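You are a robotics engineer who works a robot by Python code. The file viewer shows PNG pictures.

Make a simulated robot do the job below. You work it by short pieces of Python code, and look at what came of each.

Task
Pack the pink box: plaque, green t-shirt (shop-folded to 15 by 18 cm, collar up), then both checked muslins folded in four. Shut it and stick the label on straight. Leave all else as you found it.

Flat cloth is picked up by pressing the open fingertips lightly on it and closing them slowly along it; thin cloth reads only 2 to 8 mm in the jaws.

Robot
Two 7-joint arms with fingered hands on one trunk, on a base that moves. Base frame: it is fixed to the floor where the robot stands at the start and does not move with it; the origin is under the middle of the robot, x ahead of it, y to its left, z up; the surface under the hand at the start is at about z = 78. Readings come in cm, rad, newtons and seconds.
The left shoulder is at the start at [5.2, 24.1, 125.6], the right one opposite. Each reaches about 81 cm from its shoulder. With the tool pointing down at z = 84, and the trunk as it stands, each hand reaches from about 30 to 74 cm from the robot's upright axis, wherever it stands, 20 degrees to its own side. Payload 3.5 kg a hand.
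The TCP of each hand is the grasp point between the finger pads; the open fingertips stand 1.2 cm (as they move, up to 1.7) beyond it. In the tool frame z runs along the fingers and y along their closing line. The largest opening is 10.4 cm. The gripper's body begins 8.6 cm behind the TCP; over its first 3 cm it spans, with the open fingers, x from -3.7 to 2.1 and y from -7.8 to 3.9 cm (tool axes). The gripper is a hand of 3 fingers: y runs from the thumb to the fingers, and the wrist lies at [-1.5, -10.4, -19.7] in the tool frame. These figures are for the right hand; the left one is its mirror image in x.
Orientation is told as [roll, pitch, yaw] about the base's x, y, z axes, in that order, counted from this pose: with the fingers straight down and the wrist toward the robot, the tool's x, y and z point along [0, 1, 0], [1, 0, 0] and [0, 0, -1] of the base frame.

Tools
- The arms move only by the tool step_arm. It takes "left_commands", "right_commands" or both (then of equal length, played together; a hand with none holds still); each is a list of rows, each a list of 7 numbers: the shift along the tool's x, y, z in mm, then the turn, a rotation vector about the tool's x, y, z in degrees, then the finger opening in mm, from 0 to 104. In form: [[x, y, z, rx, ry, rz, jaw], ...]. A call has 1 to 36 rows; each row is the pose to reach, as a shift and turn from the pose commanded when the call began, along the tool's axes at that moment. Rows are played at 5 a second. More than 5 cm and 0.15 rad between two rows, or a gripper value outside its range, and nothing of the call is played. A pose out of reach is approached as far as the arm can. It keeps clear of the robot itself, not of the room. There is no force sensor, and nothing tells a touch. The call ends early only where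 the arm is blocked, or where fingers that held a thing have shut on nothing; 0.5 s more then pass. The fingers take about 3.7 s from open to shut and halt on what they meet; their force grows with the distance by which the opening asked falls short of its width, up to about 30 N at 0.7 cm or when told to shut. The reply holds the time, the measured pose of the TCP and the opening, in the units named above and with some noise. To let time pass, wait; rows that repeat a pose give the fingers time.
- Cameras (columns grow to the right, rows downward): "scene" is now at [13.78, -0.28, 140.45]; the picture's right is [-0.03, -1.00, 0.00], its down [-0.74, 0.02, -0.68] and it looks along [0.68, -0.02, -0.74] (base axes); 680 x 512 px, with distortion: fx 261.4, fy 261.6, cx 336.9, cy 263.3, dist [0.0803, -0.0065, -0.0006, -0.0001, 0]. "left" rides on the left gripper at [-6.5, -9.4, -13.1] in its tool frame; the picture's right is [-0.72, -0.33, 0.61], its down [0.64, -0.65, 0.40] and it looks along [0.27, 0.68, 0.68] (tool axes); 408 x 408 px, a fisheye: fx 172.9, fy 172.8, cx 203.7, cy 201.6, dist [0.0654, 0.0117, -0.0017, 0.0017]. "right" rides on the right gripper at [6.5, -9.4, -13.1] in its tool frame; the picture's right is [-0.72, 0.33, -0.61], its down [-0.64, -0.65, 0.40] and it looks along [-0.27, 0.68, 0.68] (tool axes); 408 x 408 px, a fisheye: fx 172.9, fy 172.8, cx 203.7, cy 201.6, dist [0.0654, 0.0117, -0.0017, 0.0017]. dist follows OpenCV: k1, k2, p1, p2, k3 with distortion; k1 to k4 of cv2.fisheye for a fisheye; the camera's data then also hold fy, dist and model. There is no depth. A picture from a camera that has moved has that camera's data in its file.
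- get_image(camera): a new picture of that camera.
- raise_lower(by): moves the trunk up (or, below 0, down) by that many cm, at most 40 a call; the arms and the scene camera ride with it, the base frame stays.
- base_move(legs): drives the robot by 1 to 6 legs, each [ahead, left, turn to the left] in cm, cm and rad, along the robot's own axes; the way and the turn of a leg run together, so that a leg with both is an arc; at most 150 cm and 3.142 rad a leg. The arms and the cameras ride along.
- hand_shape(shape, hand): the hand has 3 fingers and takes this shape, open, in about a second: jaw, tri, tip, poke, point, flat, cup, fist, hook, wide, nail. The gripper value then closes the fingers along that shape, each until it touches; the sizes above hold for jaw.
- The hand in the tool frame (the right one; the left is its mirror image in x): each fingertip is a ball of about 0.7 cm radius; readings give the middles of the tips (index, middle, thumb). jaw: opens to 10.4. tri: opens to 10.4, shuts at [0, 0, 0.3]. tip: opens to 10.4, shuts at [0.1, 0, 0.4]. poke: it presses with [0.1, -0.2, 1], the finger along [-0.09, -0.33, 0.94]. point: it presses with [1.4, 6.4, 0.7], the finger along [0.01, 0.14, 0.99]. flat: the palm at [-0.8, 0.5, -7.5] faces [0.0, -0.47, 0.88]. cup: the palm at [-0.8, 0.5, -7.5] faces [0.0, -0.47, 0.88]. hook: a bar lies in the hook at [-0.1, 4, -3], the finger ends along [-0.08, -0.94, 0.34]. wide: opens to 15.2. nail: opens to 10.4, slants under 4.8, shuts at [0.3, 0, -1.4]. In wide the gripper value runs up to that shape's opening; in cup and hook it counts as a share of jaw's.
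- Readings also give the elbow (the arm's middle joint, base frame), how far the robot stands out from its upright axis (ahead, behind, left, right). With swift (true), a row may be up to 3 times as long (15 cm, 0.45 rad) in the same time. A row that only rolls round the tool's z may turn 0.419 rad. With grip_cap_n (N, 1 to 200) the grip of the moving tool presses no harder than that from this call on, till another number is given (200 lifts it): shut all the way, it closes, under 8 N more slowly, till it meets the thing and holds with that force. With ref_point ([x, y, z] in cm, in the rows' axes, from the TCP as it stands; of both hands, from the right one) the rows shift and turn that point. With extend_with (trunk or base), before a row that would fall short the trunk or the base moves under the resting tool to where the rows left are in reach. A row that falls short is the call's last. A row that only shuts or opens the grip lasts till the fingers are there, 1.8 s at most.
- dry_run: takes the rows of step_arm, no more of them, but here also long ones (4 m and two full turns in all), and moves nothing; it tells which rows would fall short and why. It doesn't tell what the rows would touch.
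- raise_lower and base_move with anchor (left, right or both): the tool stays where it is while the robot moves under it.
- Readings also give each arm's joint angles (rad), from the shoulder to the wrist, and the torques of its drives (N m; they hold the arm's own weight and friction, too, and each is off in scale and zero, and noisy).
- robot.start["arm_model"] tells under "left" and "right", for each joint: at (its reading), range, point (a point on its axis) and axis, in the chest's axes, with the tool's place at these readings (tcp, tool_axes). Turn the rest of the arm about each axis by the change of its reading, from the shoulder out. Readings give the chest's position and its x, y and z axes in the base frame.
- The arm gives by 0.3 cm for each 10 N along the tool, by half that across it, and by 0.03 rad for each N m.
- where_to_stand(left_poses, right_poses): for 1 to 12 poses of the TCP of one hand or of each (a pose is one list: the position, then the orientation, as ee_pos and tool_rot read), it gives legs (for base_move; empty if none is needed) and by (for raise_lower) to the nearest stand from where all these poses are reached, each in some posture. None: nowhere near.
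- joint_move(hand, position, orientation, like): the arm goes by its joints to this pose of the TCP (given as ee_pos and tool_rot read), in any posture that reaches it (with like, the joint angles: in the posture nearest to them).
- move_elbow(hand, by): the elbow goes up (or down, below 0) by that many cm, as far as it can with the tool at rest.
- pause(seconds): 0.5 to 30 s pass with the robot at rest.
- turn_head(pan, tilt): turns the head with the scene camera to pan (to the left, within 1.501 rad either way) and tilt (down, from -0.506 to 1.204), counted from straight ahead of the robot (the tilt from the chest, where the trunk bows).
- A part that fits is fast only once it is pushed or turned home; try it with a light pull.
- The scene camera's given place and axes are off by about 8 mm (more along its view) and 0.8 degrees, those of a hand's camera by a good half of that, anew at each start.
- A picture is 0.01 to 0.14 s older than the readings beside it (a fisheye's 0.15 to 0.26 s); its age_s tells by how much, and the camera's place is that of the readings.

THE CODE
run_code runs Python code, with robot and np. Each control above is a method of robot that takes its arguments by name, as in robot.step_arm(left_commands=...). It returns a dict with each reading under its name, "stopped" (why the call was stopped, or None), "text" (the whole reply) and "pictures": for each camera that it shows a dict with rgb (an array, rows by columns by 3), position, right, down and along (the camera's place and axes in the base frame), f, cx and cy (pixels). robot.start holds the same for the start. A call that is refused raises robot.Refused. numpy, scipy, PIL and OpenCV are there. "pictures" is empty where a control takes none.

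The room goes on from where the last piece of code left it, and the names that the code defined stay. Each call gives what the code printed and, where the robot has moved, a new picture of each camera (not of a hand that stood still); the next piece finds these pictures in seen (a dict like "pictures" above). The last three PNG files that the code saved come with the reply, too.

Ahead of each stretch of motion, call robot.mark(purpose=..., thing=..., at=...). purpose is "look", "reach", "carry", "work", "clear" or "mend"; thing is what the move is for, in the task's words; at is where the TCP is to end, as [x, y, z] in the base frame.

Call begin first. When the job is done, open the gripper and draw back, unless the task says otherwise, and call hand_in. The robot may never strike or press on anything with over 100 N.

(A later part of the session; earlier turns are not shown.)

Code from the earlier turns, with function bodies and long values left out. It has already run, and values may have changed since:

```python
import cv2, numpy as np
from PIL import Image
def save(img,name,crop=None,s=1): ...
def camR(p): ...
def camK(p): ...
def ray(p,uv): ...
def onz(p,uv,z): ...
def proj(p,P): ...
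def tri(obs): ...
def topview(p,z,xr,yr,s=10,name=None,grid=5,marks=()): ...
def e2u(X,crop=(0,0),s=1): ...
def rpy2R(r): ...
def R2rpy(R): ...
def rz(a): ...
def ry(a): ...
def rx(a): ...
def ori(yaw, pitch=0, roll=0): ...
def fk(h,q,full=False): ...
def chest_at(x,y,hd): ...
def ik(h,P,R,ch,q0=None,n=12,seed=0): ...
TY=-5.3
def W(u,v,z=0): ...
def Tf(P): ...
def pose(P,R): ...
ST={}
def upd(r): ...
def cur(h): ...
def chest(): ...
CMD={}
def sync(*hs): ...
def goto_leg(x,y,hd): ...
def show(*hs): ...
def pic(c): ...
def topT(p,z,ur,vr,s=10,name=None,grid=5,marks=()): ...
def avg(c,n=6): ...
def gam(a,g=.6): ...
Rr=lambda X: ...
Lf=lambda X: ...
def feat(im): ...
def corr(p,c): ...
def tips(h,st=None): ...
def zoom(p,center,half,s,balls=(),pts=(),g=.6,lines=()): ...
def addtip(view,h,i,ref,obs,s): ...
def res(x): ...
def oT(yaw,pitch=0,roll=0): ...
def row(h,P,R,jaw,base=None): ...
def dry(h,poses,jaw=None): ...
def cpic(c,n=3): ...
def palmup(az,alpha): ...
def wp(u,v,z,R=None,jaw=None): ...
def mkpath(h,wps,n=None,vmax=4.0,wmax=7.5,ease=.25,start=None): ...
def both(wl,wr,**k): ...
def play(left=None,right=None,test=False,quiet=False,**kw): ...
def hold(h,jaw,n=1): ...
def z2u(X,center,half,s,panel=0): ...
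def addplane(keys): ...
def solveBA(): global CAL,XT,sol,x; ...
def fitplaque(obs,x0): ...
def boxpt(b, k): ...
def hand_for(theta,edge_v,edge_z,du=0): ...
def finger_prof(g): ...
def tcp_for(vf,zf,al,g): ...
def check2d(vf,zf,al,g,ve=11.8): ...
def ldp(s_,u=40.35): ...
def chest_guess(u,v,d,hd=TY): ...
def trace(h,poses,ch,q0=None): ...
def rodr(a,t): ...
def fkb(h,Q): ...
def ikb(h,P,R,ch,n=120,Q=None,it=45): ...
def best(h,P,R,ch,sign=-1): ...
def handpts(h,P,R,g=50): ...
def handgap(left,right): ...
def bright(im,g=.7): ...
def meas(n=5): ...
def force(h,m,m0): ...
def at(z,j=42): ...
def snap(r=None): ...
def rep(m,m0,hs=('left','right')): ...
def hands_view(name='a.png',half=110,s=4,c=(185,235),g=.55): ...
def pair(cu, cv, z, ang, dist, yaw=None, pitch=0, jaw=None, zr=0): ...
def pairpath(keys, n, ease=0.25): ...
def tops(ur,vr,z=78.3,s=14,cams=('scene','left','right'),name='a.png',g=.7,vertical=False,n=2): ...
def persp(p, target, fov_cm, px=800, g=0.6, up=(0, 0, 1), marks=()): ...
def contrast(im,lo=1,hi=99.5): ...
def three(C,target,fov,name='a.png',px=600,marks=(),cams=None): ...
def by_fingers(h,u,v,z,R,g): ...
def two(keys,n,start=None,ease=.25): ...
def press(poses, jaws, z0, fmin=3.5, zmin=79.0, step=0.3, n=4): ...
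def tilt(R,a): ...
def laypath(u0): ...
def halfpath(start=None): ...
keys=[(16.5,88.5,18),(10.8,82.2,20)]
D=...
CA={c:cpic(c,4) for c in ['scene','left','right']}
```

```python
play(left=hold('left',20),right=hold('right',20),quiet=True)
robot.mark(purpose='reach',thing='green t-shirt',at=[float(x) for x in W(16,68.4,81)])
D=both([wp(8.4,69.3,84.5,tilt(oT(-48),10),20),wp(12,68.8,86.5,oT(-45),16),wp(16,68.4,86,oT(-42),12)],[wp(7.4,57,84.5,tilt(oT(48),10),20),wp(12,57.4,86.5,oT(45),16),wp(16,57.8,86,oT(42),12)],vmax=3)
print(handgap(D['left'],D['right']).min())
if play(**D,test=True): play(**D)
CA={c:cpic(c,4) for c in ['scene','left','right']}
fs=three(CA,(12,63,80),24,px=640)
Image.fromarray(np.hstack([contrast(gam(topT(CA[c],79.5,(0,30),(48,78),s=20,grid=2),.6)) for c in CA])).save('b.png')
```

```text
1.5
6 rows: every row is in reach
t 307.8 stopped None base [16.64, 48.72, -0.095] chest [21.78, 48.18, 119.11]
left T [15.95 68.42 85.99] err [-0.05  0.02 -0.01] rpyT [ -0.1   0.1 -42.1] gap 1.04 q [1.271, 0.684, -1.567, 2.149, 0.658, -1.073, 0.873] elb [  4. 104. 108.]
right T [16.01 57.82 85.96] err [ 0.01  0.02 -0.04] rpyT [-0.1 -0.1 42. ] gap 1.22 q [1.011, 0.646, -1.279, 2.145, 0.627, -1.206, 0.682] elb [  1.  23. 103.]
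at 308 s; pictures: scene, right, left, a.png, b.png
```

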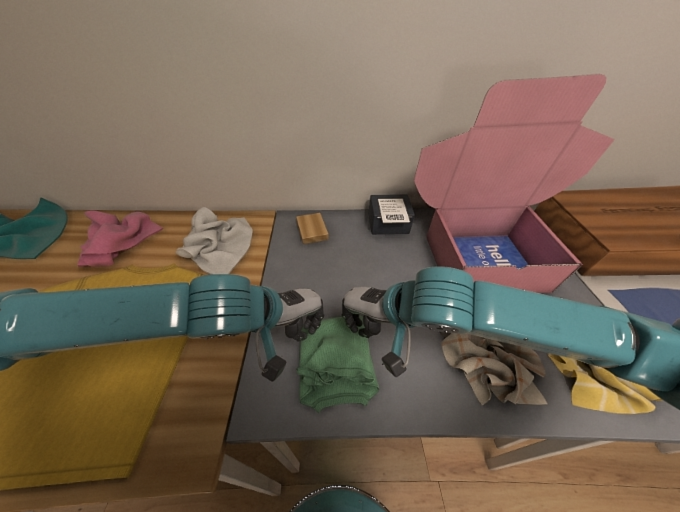

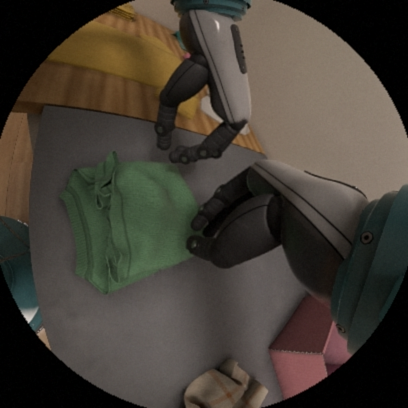

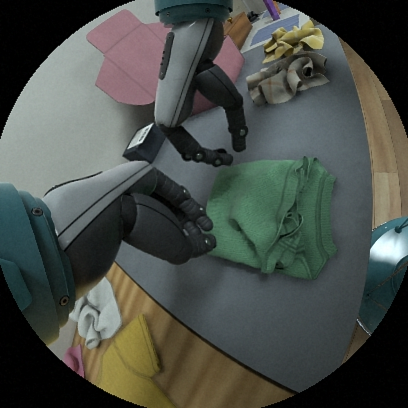

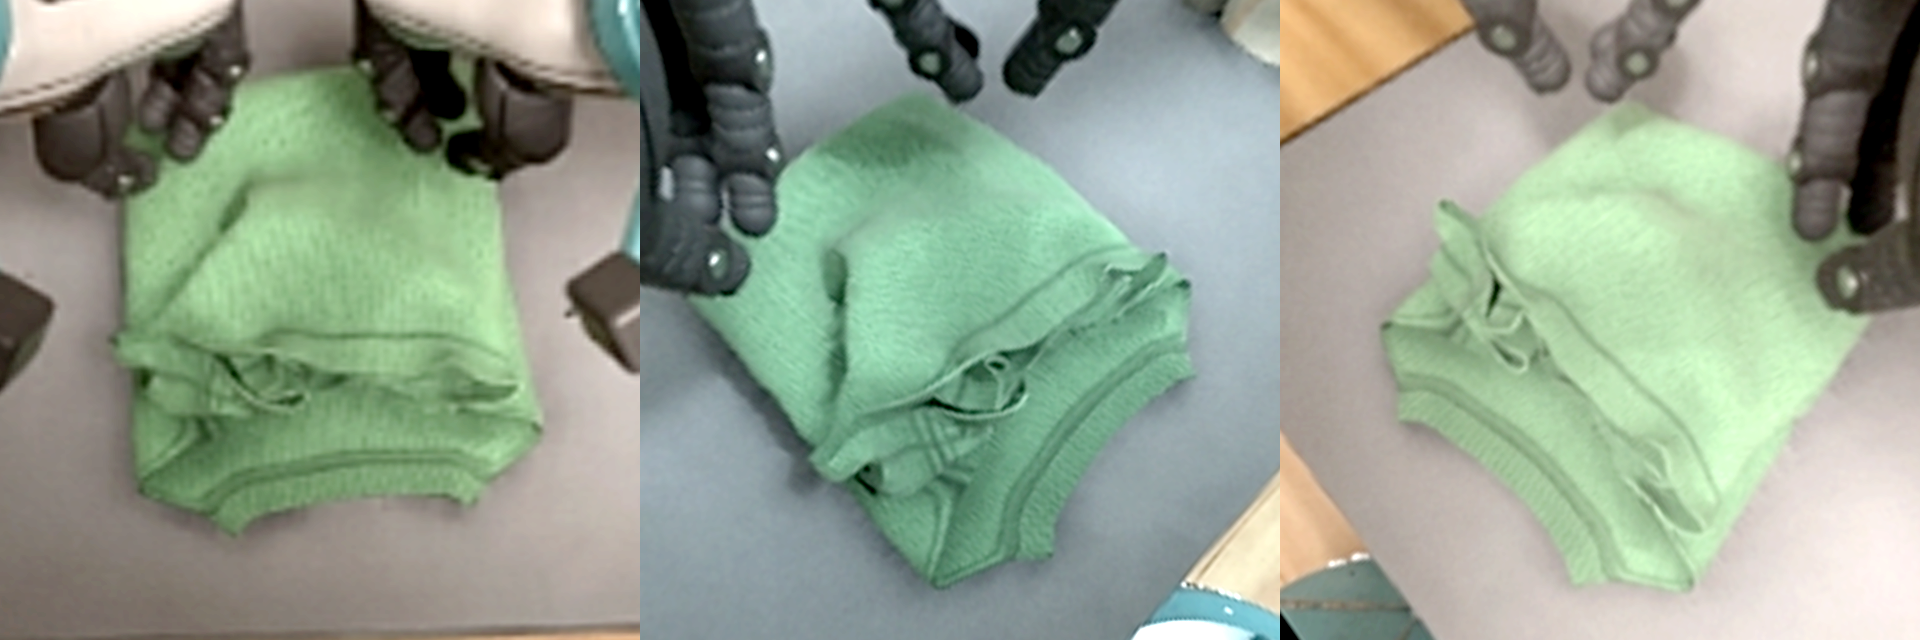

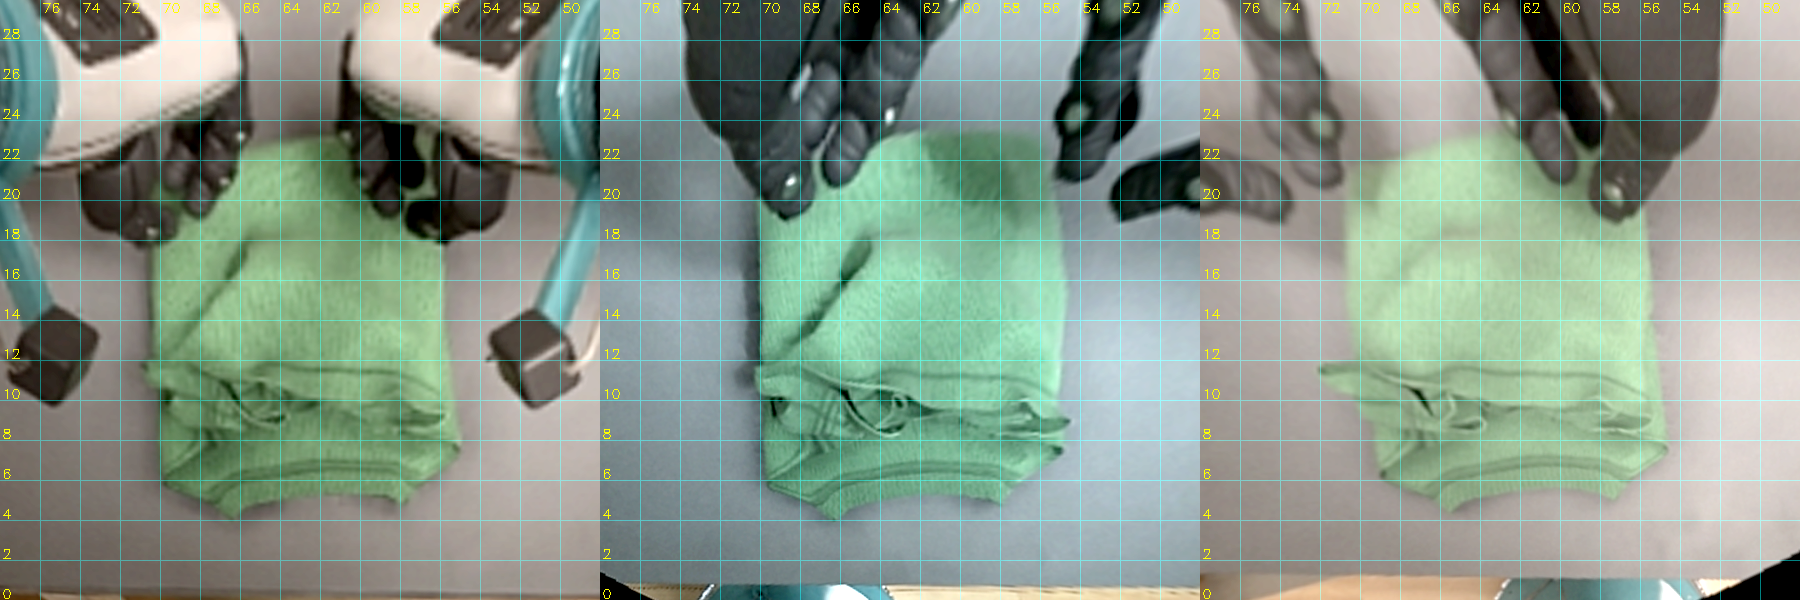

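```python
robot.mark(purpose='reach',thing='green t-shirt',at=[float(x) for x in W(10,70.8,80)])
g=48; RL=oT(-55,-2,0); RR=oT(55,-2,0)
F={'left':[12.0,68.0],'right':[11.0,57.9]}; RH={'left':RL,'right':RR}
D=both([by_fingers('left',12.6,68.2,83.5,RL,g),by_fingers('left',*F['left'],80.3,RL,g)],[by_fingers('right',11.8,57.8,83.5,RR,g),by_fingers('right',*F['right'],80.3,RR,g)],n=9)
print(handgap(D['left'],D['right']).min())
if play(**D,test=True):
    play(**D,quiet=True)
    Z={'left':80.3,'right':80.3}; done=set()
    for k in range(6):
        for h in F:
            e=Tf(cur(h)[0])[2]-Tf(CMD[h][0])[2]; print(h,round(Z[h],2),round(e,2),end='; ')
            if e>.11: done.add(h)
        print()
        todo=[h for h in F if h not in done]
        if not todo: break
        for h in todo: Z[h]-=.35
        play(**{h:[by_fingers(h,*F[h],Z[h],RH[h],g)] for h in todo},quiet=True)
CA={c:cpic(c,4) for c in ['scene','left','right']}
fs=three(CA,(12,63,80),24,px=640)
```

```text
1.8
9 rows: every row is in reach
left 80.3 -0.04; right 80.3 -0.03; 
left 79.95 0.04; right 79.95 -0.02; 
left 79.6 0.08; right 79.6 0.04; 
left 79.25 0.28; right 79.25 0.25;
at 313 s; pictures: scene, right, left, a.png
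```

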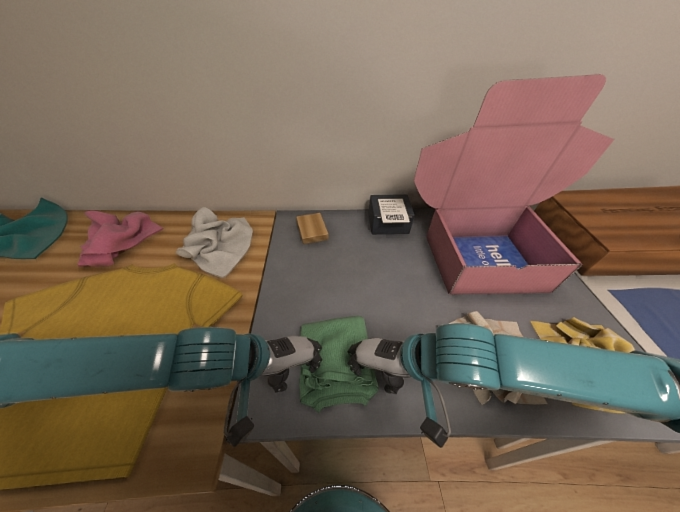

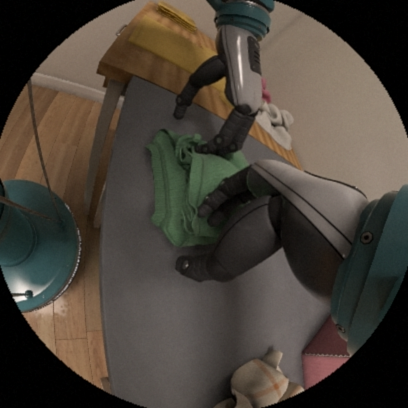

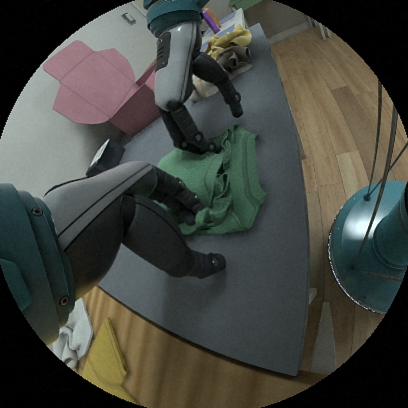

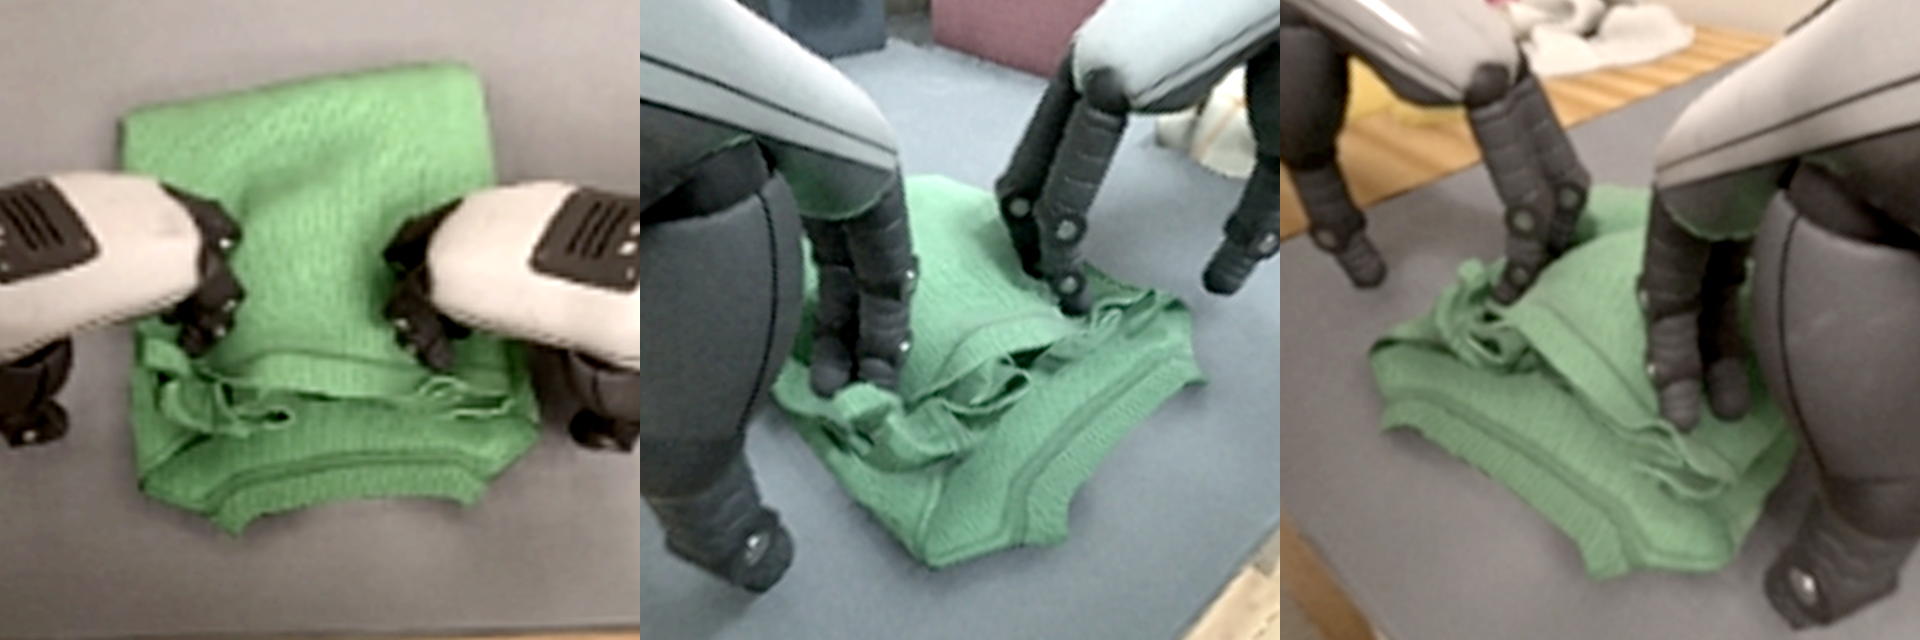

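```python
play(**{h:[by_fingers(h,*F[h],79.42,RH[h],g)] for h in F},quiet=True)
robot.mark(purpose='carry',thing='green t-shirt',at=[float(x) for x in W(0.5,70.5,80)])
r=upd(robot.base_move(legs=[[-9.4,0,0]])); print(r['stopped']); sync(); show()
for h in F: print(h,tips(h))
CA={c:cpic(c,4) for c in ['scene','left','right']}
fs=three(CA,(2,63,79),24,px=640)
Image.fromarray(np.hstack([contrast(gam(topT(CA[c],78,(-12,18),(48,78),s=20,grid=2),.6)) for c in CA])).save('b.png')
```

```text
None
t 315.3 stopped None base [7.46, 49.24, -0.089] chest [12.51, 49.04, 119.09]
left T [ 0.67 70.35 80.03] err [0. 0. 0.] rpyT [  0.    1.9 -55. ] gap 4.75 q [1.166, 0.777, -1.695, 2.189, 0.571, -0.897, 0.695] elb [ -8. 106. 106.]
right T [-0.27 55.57 80.06] err [0. 0. 0.] rpyT [ 0.1  1.7 54.9] gap 4.74 q [0.885, 0.784, -1.401, 2.22, 0.572, -1.014, 0.508] elb [-12.  20. 102.]
left [[44.93 50.51 79.56]
 [46.34 51.39 79.59]
 [42.28 56.28 79.89]]
right [[43.01 41.49 79.6 ]
 [44.2  40.43 79.6 ]
 [39.4  36.34 79.87]]
at 316 s; pictures: scene, right, left, a.png, b.png
```

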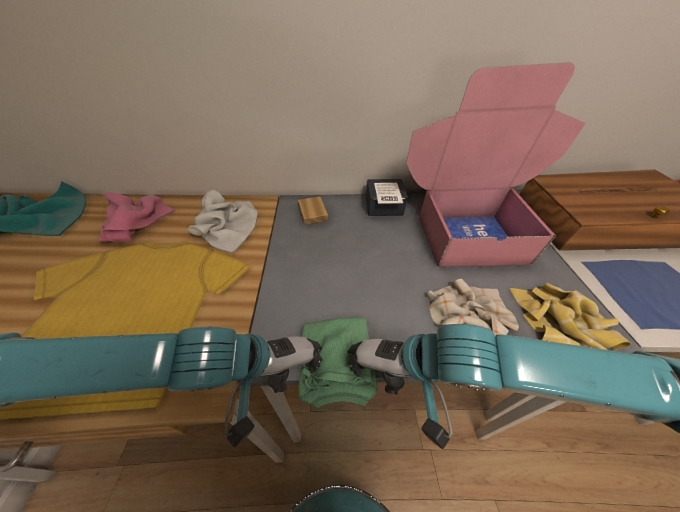

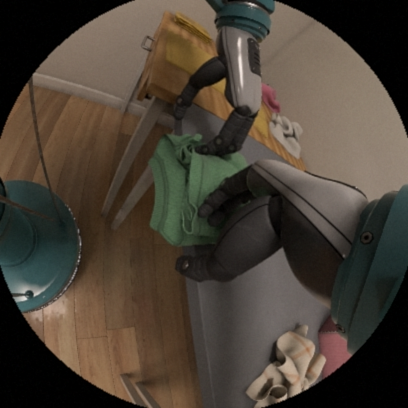

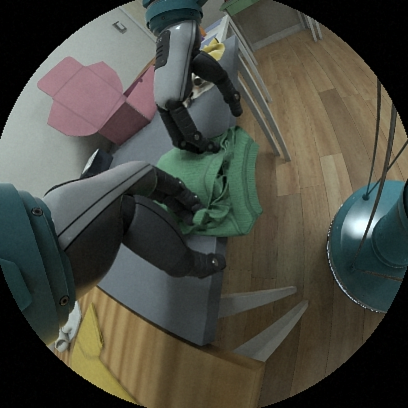

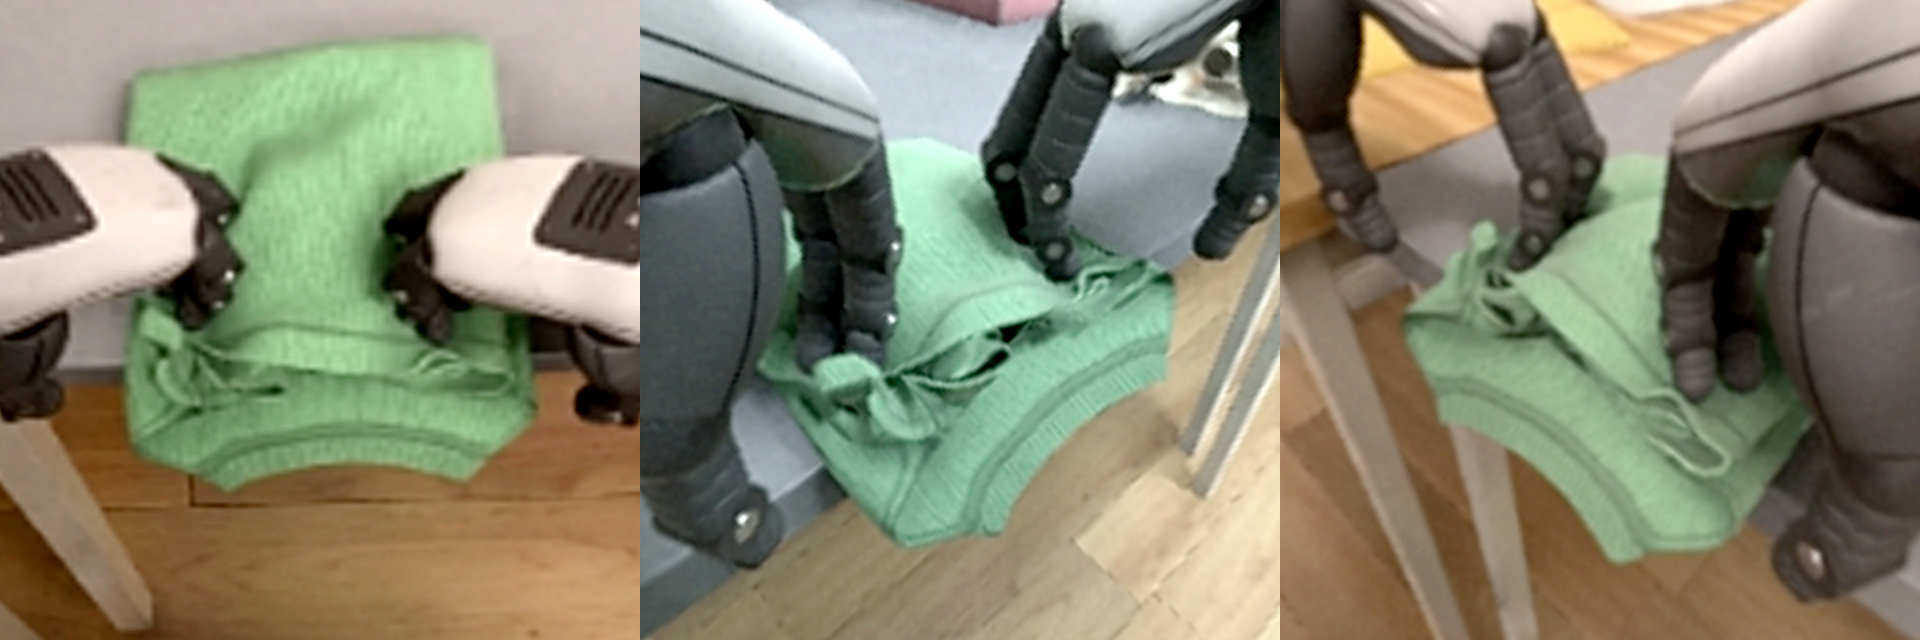

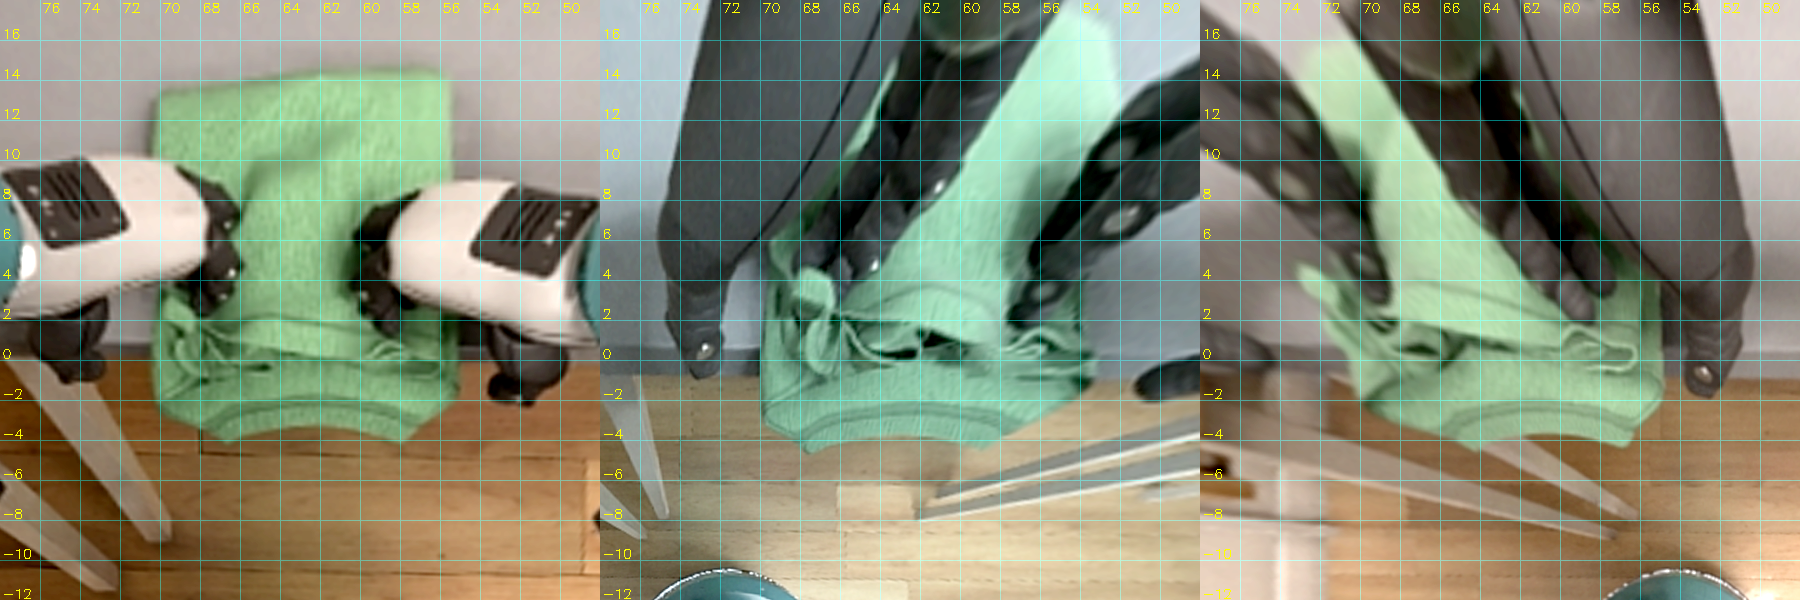

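```python
robot.mark(purpose='reach',thing='green t-shirt',at=[float(x) for x in W(-0.7,68.5,79)])
def fpos(h,g):
    P,R=CMD[h]; return Tf(P+R@np.array([-.25 if h=='right' else .25,g/20+.7,.42]))
F0={h:fpos(h,48) for h in F}; print(F0)
sg={'left':-1,'right':1}; D={}
n=12
for h in F:
    D[h]=[]
    for k in range(1,n+1):
        s=k/n; s=s*s*(3-2*s)
        D[h].append(by_fingers(h,F0[h][0]+(1.6-F0[h][0])*min(1,s*2),F0[h][1],F0[h][2],oT(55*sg[h],-2+57*s,0),48))
print(handgap(D['left'],D['right']).min())
if play(**D,test=True): play(**D)
CA={c:cpic(c,4) for c in ['scene','left','right']}
fs=three(CA,(0,63,78),24,px=640)
```

```text
{'left': array([ 2.65, 67.97, 79.51]), 'right': array([ 1.7 , 57.95, 79.55])}
4.6
12 rows: every row is in reach
t 318.9 stopped None base [7.44, 49.24, -0.089] chest [12.51, 49.03, 119.11]
left T [ 0.19 69.67 77.31] err [0.01 0.1  0.1 ] rpyT [  0.6 -53.7 -55.4] gap 4.81 q [-0.152, 0.522, -0.49, 1.74, -0.599, 0.539, 0.831] elb [-33. 101.  92.]
right T [ 0.18 56.31 77.24] err [ 0.   -0.05 -0.01] rpyT [ -0.  -55.2  55.1] gap 4.87 q [-0.052, 0.632, -0.677, 1.709, -0.204, 0.522, 0.524] elb [-31.  23.  93.]
at 319 s; pictures: scene, right, left, a.png
```

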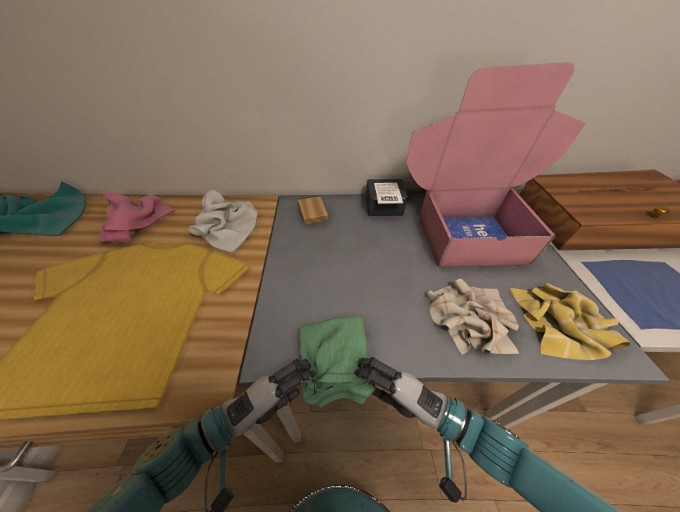

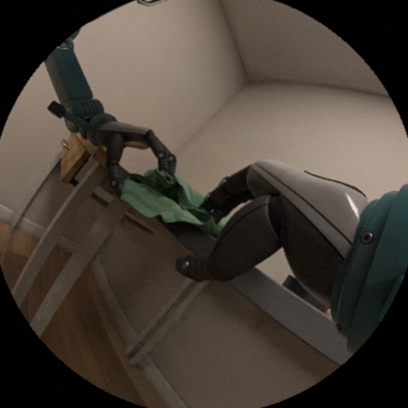

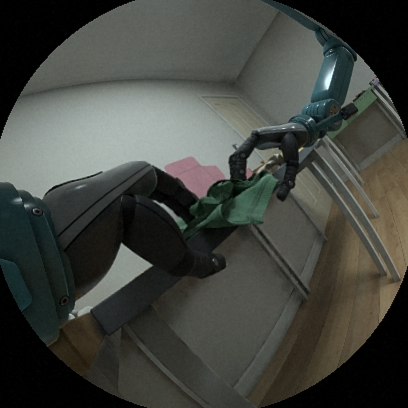

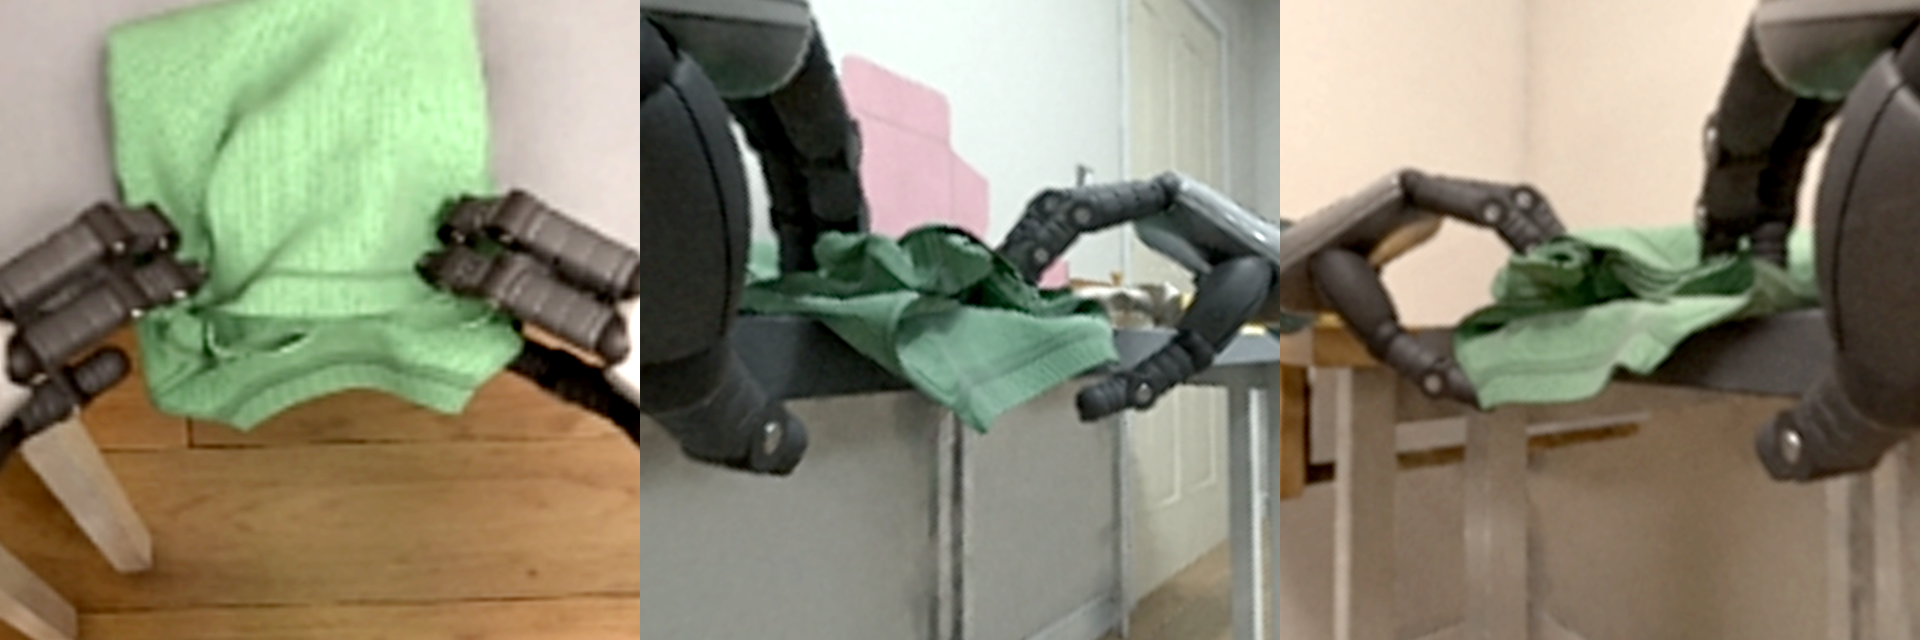

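```python
D={}
for h in F:
    R=oT(55*sg[h],55,0); v=F0[h][1]
    D[h]=[by_fingers(h,1.6-1.3*k/6,v,79.5,R,48-5*k) for k in range(1,7)]
    P=Tf(D[h][-1][0])
    D[h]+=[wp(-0.7,v+.25*sg[h]*-1,78.8,R,12),wp(-0.9,v+.25*sg[h]*-1,79.1,R,0)]
    print(h,P.round(2))
play(**D,grip_cap_n=15,quiet=True)
play(left=hold('left',0),right=hold('right',0))
print(ST['left_fingertips'],ST['right_fingertips'])
CA={c:cpic(c,4) for c in ['scene','left','right']}
fs=three(CA,(0,63,78),24,px=640)
```

```text
left [-0.63 68.86 78.43]
right [-0.63 57.06 78.43]
t 322.3 stopped None base [7.44, 49.24, -0.089] chest [12.52, 49.04, 119.1]
left T [-0.86 68.22 79.16] err [0.04 0.   0.06] rpyT [ -0.1 -55.  -54.8] gap 0.0 q [-0.185, 0.522, -0.506, 1.822, -0.6, 0.489, 0.827] elb [-34. 101.  93.]
right T [-0.85 57.72 79.23] err [0.05 0.01 0.13] rpyT [ -0.1 -55.3  55.1] gap 0.0 q [-0.087, 0.642, -0.679, 1.819, -0.209, 0.44, 0.513] elb [-32.  22.  94.]
[[-0.49, 0.67, 0.45], [0.95, 0.5, 0.47], [0.12, -1.1, 0.43]] [[0.73, 0.54, 0.48], [-1.09, 0.51, 0.57], [0.12, -1.23, 0.39]]
at 323 s; pictures: scene, right, left, a.png
```

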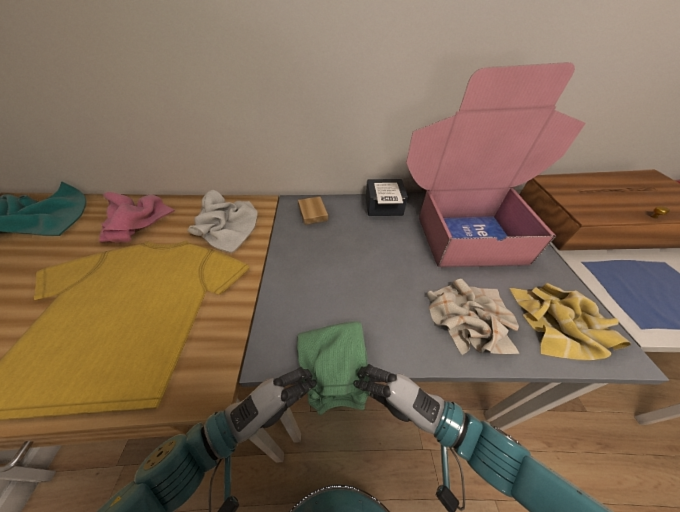

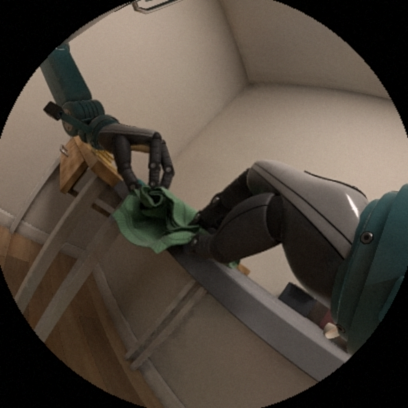

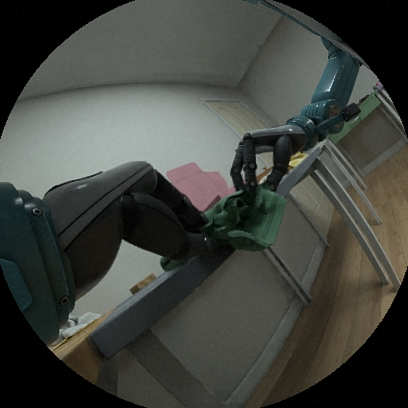

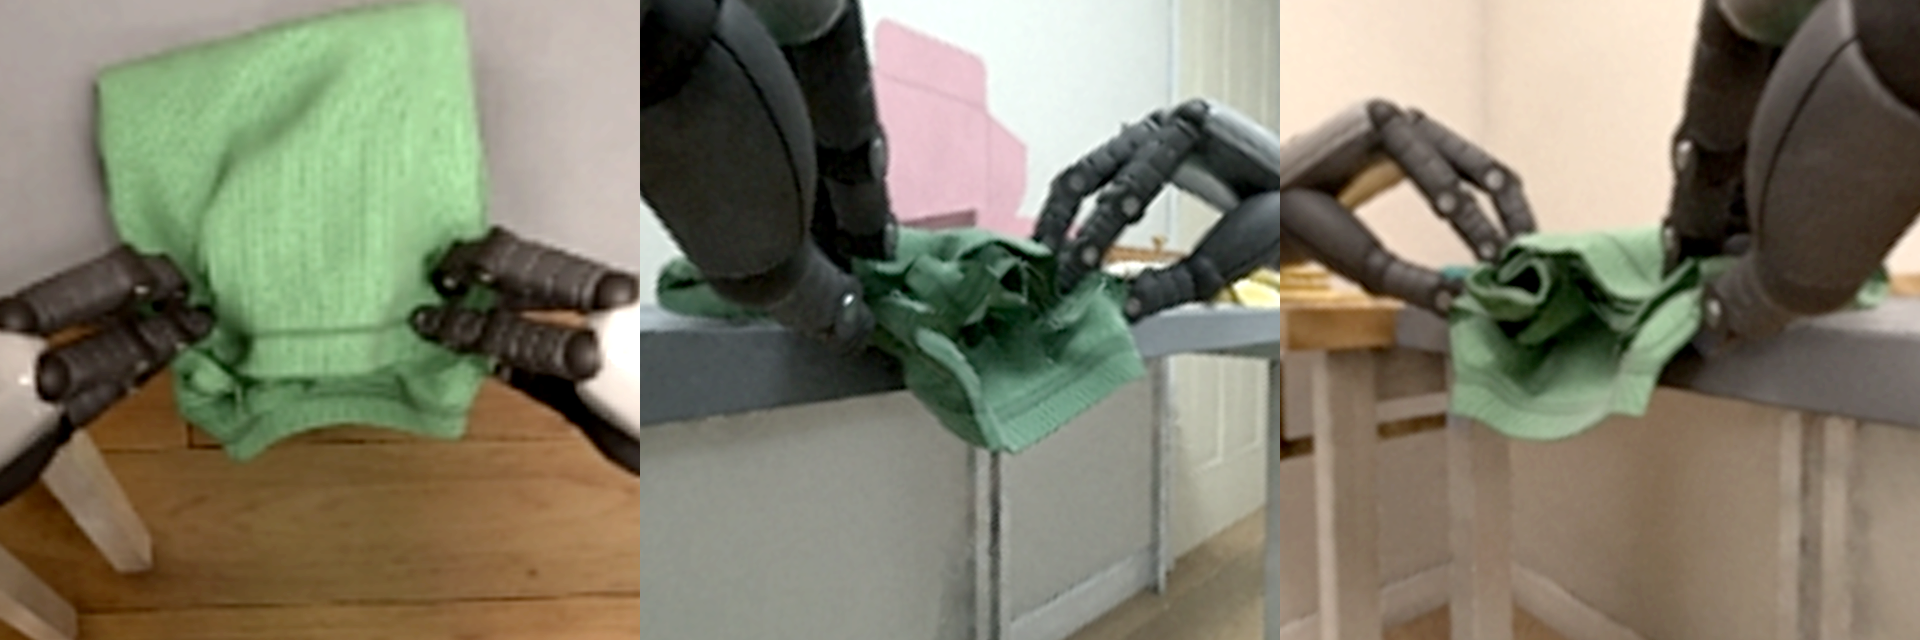

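```python
BC=np.array([40.46,21.25])
def boxgap(h,P,R,jaw,bc=None,lid=True):
    bc=BC if bc is None else bc
    a,r=handpts(h,P,R,jaw); q=Tf(a); x=q[:,0]-bc[0]; y=q[:,1]-bc[1]; z=q[:,2]
    def slab(lo,hi):
        p=np.c_[x,y,z]; return np.linalg.norm(np.maximum(np.maximum(np.array(lo)-p,p-np.array(hi)),0),axis=1)
    d=[slab((-10.6,-12.5,78),(-10.35,12.5,88.3)),slab((-10.6,11.5,78),(10.6,12.5,88.3)),slab((-10.6,-12.5,78),(10.6,-11.5,88.3)),slab((10.35,-22,78),(10.6,22,119 if lid else 88.3))]
    return np.array([(k-r).min() for k in d])
Rg=CMD['right'][1]; Tm=rz(TY)
bt=Rg.T@Tm@np.array([1,0,0]); lt=Rg.T@Tm@np.array([0,1,0]); print(bt.round(2),lt.round(2))
def mirror(R):
    M=Tm@np.diag([1,-1,1])@Tm.T; return M@R@np.diag([-1,1,1])
res=[]
for yaw in range(-100,50,10):
  for p in range(-50,41,10):
    for ro in range(-40,41,10):
        R=oT(yaw,p,ro); P=W(43.4,BC[1]-6,82)
        gq=boxgap('right',P,R,16).min()
        if gq<.3: continue
        hg=handgap([(W(43.4,BC[1]+6,82),mirror(R),16)],[(P,R,16)])[0]
        if hg<.5: continue
        b_=Tm.T@R@bt; l_=Tm.T@R@lt
        res.append((round(float(b_@[-.94,0,-.34]*1.5+l_[1]),2),yaw,p,ro,b_.round(2).tolist(),l_.round(2).tolist(),round(float(gq),1),hg))
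res.sort(key=lambda a:-a[0])
for r_ in res[:25]: print(r_)
```

```text
[-0.82  0.33  0.47] [0.57 0.47 0.67]
(0.79, 10, -10, 20, [0.3, -0.57, -0.77], [0.25, 0.82, -0.51], 0.6, np.float64(6.5))
(0.69, 20, -10, 20, [0.4, -0.5, -0.77], [0.1, 0.85, -0.51], 0.7, np.float64(7.1))
(0.6, 10, 0, 20, [0.43, -0.54, -0.72], [0.33, 0.84, -0.43], 0.5, np.float64(7.5))
(0.59, 10, -10, 10, [0.34, -0.68, -0.65], [0.24, 0.73, -0.63], 1.1, np.float64(1.6))
(0.58, 30, -10, 20, [0.48, -0.43, -0.77], [-0.05, 0.86, -0.51], 0.5, np.float64(5.7))
(0.52, 20, 0, 20, [0.52, -0.46, -0.72], [0.18, 0.88, -0.43], 0.3, np.float64(7.5))
(0.46, 20, -10, 10, [0.45, -0.61, -0.65], [0.11, 0.77, -0.63], 1.1, np.float64(4.3))
(0.46, 40, -10, 20, [0.54, -0.34, -0.77], [-0.2, 0.84, -0.51], 0.4, np.float64(4.3))
(0.43, 10, 0, 10, [0.45, -0.66, -0.6], [0.34, 0.75, -0.56], 1.7, np.float64(2.5))
(0.33, 30, -10, 10, [0.55, -0.52, -0.65], [-0.02, 0.77, -0.63], 1.1, np.float64(4.6))
(0.32, 20, 0, 10, [0.56, -0.57, -0.6], [0.21, 0.8, -0.56], 1.5, np.float64(6.1))
(0.27, 10, 10, 10, [0.55, -0.64, -0.54], [0.43, 0.77, -0.47], 1.1, np.float64(3.3))
(0.22, 30, 0, 10, [0.65, -0.46, -0.6], [0.07, 0.83, -0.56], 1.3, np.float64(5.2))
(0.2, 40, -10, 10, [0.63, -0.41, -0.65], [-0.16, 0.76, -0.63], 1.2, np.float64(3.3))
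(0.19, 20, 10, 10, [0.65, -0.53, -0.54], [0.29, 0.83, -0.47], 0.7, np.float64(6.8))
(0.13, 30, -20, 0, [0.54, -0.64, -0.55], [-0.1, 0.6, -0.79], 0.7, np.float64(0.5))
(0.12, 10, 20, 10, [0.63, -0.62, -0.46], [0.51, 0.78, -0.37], 0.3, np.float64(4.0))
(0.12, 40, 0, 10, [0.72, -0.34, -0.6], [-0.08, 0.82, -0.56], 1.0, np.float64(4.0))
(0.11, 20, 0, 0, [0.59, -0.66, -0.47], [0.25, 0.7, -0.67], 1.9, np.float64(1.6))
(0.11, 30, 10, 10, [0.73, -0.41, -0.54], [0.14, 0.87, -0.47], 0.3, np.float64(5.8))
(0.06, 30, -10, 0, [0.62, -0.59, -0.52], [0.01, 0.67, -0.74], 1.7, np.float64(3.1))
(0.01, 20, 10, 0, [0.66, -0.63, -0.41], [0.35, 0.74, -0.58], 1.9, np.float64(3.1))
(-0.01, 30, 0, 0, [0.69, -0.54, -0.47], [0.12, 0.73, -0.67], 2.2, np.float64(4.1))
(-0.04, 40, -20, 0, [0.64, -0.53, -0.55], [-0.21, 0.58, -0.79], 1.1, np.float64(1.3))
(-0.08, 20, 20, 0, [0.72, -0.61, -0.33], [0.43, 0.77, -0.47], 0.7, np.float64(4.3))
at 323 s; pictures: none, as the robot has not moved
```

```python
robot.mark(purpose='carry',thing='green t-shirt',at=[float(x) for x in W(12,57,104)])
Rg=CMD['right'][1]; RF=oT(12,-8,20)
Rs=[tilt(Rg,-12),tilt(Rg,-42),RF]; pts=[(0.8,84,5.7),(7,93.5,6.0),(12,104,6.0)]
cv_=62.97
D=both([wp(u,cv_+w,z,mirror(R),0) for (u,z,w),R in zip(pts,Rs)],[wp(u,cv_-w,z,R,0) for (u,z,w),R in zip(pts,Rs)],vmax=2.6,wmax=6)
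print(handgap(D['left'],D['right']).min())
if play(**D,test=True): play(**D)
CA={c:cpic(c,4) for c in ['scene','left','right']}
fs=three(CA,(12,63,100),28,px=640)
```

```text
6.3
19 rows: every row is in reach
t 326.9 stopped None base [7.44, 49.24, -0.089] chest [12.53, 49.04, 119.15]
left T [ 12.02  69.   103.95] err [ 0.02  0.03 -0.05] rpyT [-19.8   8.1 -12. ] gap 0.0 q [2.239, 0.641, -2.051, 2.032, 1.485, -0.784, 1.389] elb [ -5. 103. 131.]
right T [ 11.99  56.95 104.02] err [-0.01 -0.02  0.02] rpyT [20.   7.6 12.3] gap 0.0 q [1.777, 0.723, -1.497, 2.037, 1.311, -1.162, 1.304] elb [ -4.  21. 121.]
at 332 s; pictures: scene, right, left, a.png
```

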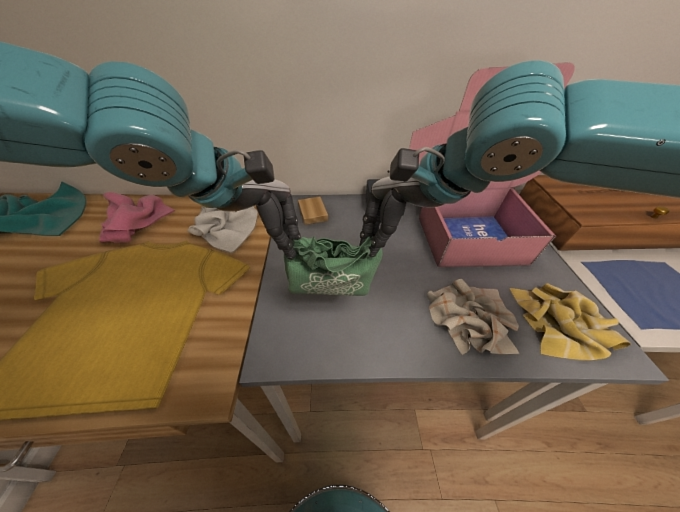

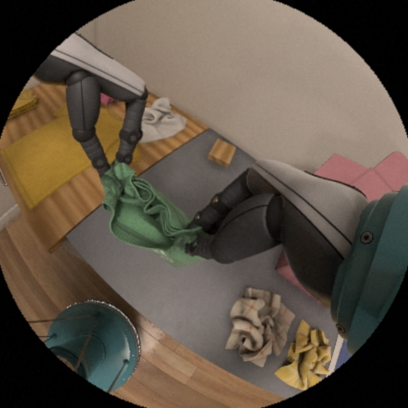

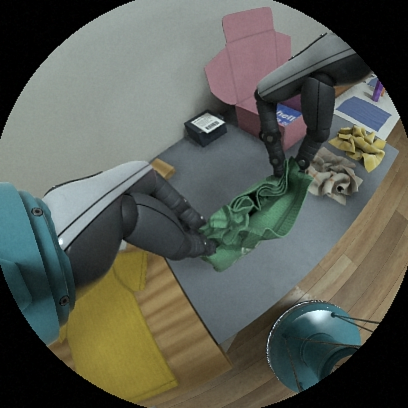

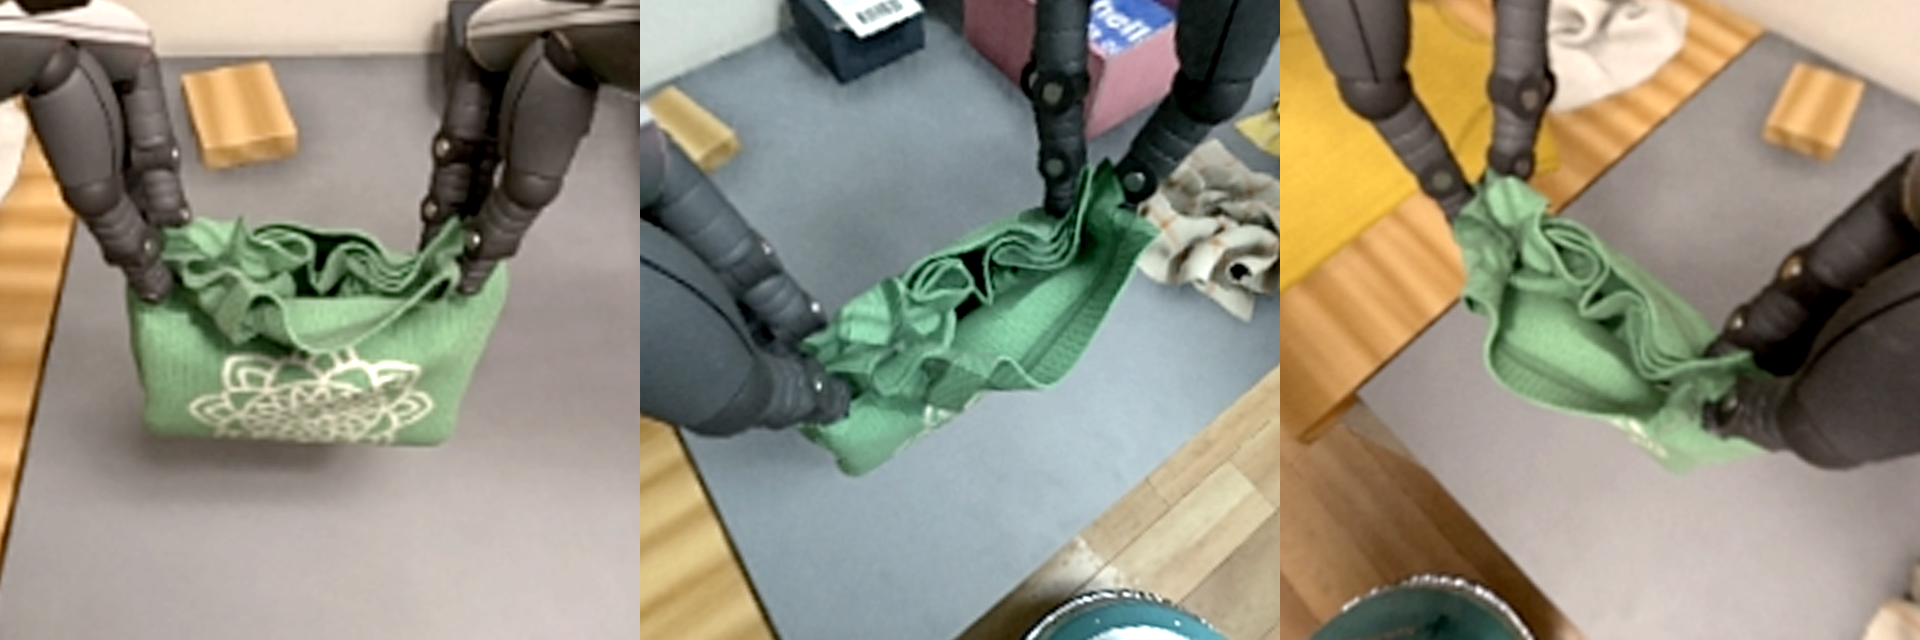

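```python
robot.mark(purpose='carry',thing='green t-shirt',at=[float(x) for x in W(28.4,15.3,104)])
b=W(-19,21.3)
r=upd(robot.base_move(legs=[goto_leg(b[0],b[1],np.radians(TY))])); print(r['stopped']); sync(); show()
CA={c:cpic(c,5) for c in ['scene','left','right']}
def boxedges(bc,yaw=-1.05):
    b_=np.array([bc[0],bc[1],yaw,21.21,25.01,88.31,.99]); E=[('flt','frt'),('flt','blt'),('frt','brt'),('flti','blti'),('frti','brti'),('blt','brt'),('flb','frb'),('flt','flb'),('frt','frb'),('blbi','brbi'),('blti','blbi'),('brti','brbi')]
    return [np.array([W(*(boxpt(b_,a)*(1-t)+boxpt(b_,c)*t)) for t in np.linspace(0,1,14)]) for a,c in E]
def overlay(p,E,s=3,crop=None):
    im=cv2.resize(gam(p['rgb'].astype(np.uint8),.65),None,fx=s,fy=s,interpolation=cv2.INTER_CUBIC); allp=[]
    for e in E:
        q=(proj(p,e)+.5)*s; allp.append(q)
        for a in q: cv2.circle(im,(int(a[0]),int(a[1])),2,(0,255,255),-1)
    q=np.vstack(allp); x0,y0=np.maximum(q.min(0)-40,0).astype(int); x1,y1=(q.max(0)+40).astype(int)
    im=im[y0:y1,x0:x1]; k=600/im.shape[0]; return cv2.resize(im,None,fx=k,fy=k,interpolation=cv2.INTER_AREA)
Image.fromarray(np.hstack([overlay(CA[c],boxedges(BC)) for c in CA])).save('a.png')
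```

```text
None
t 336.1 stopped None base [18.48, 6.33, -0.108] chest [23.72, 5.92, 119.15]
left T [ 27.21  26.55 103.97] err [0. 0. 0.] rpyT [-19.8   8.1 -12.7] gap 0.0 q [2.239, 0.641, -2.051, 2.03, 1.485, -0.784, 1.389] elb [ 10.  61. 131.]
right T [ 27.03  14.57 104.  ] err [0. 0. 0.] rpyT [20.1  7.8 11.3] gap 0.0 q [1.775, 0.723, -1.496, 2.037, 1.311, -1.164, 1.309] elb [ 11. -21. 121.]
at 337 s; pictures: scene, right, left, a.png
```

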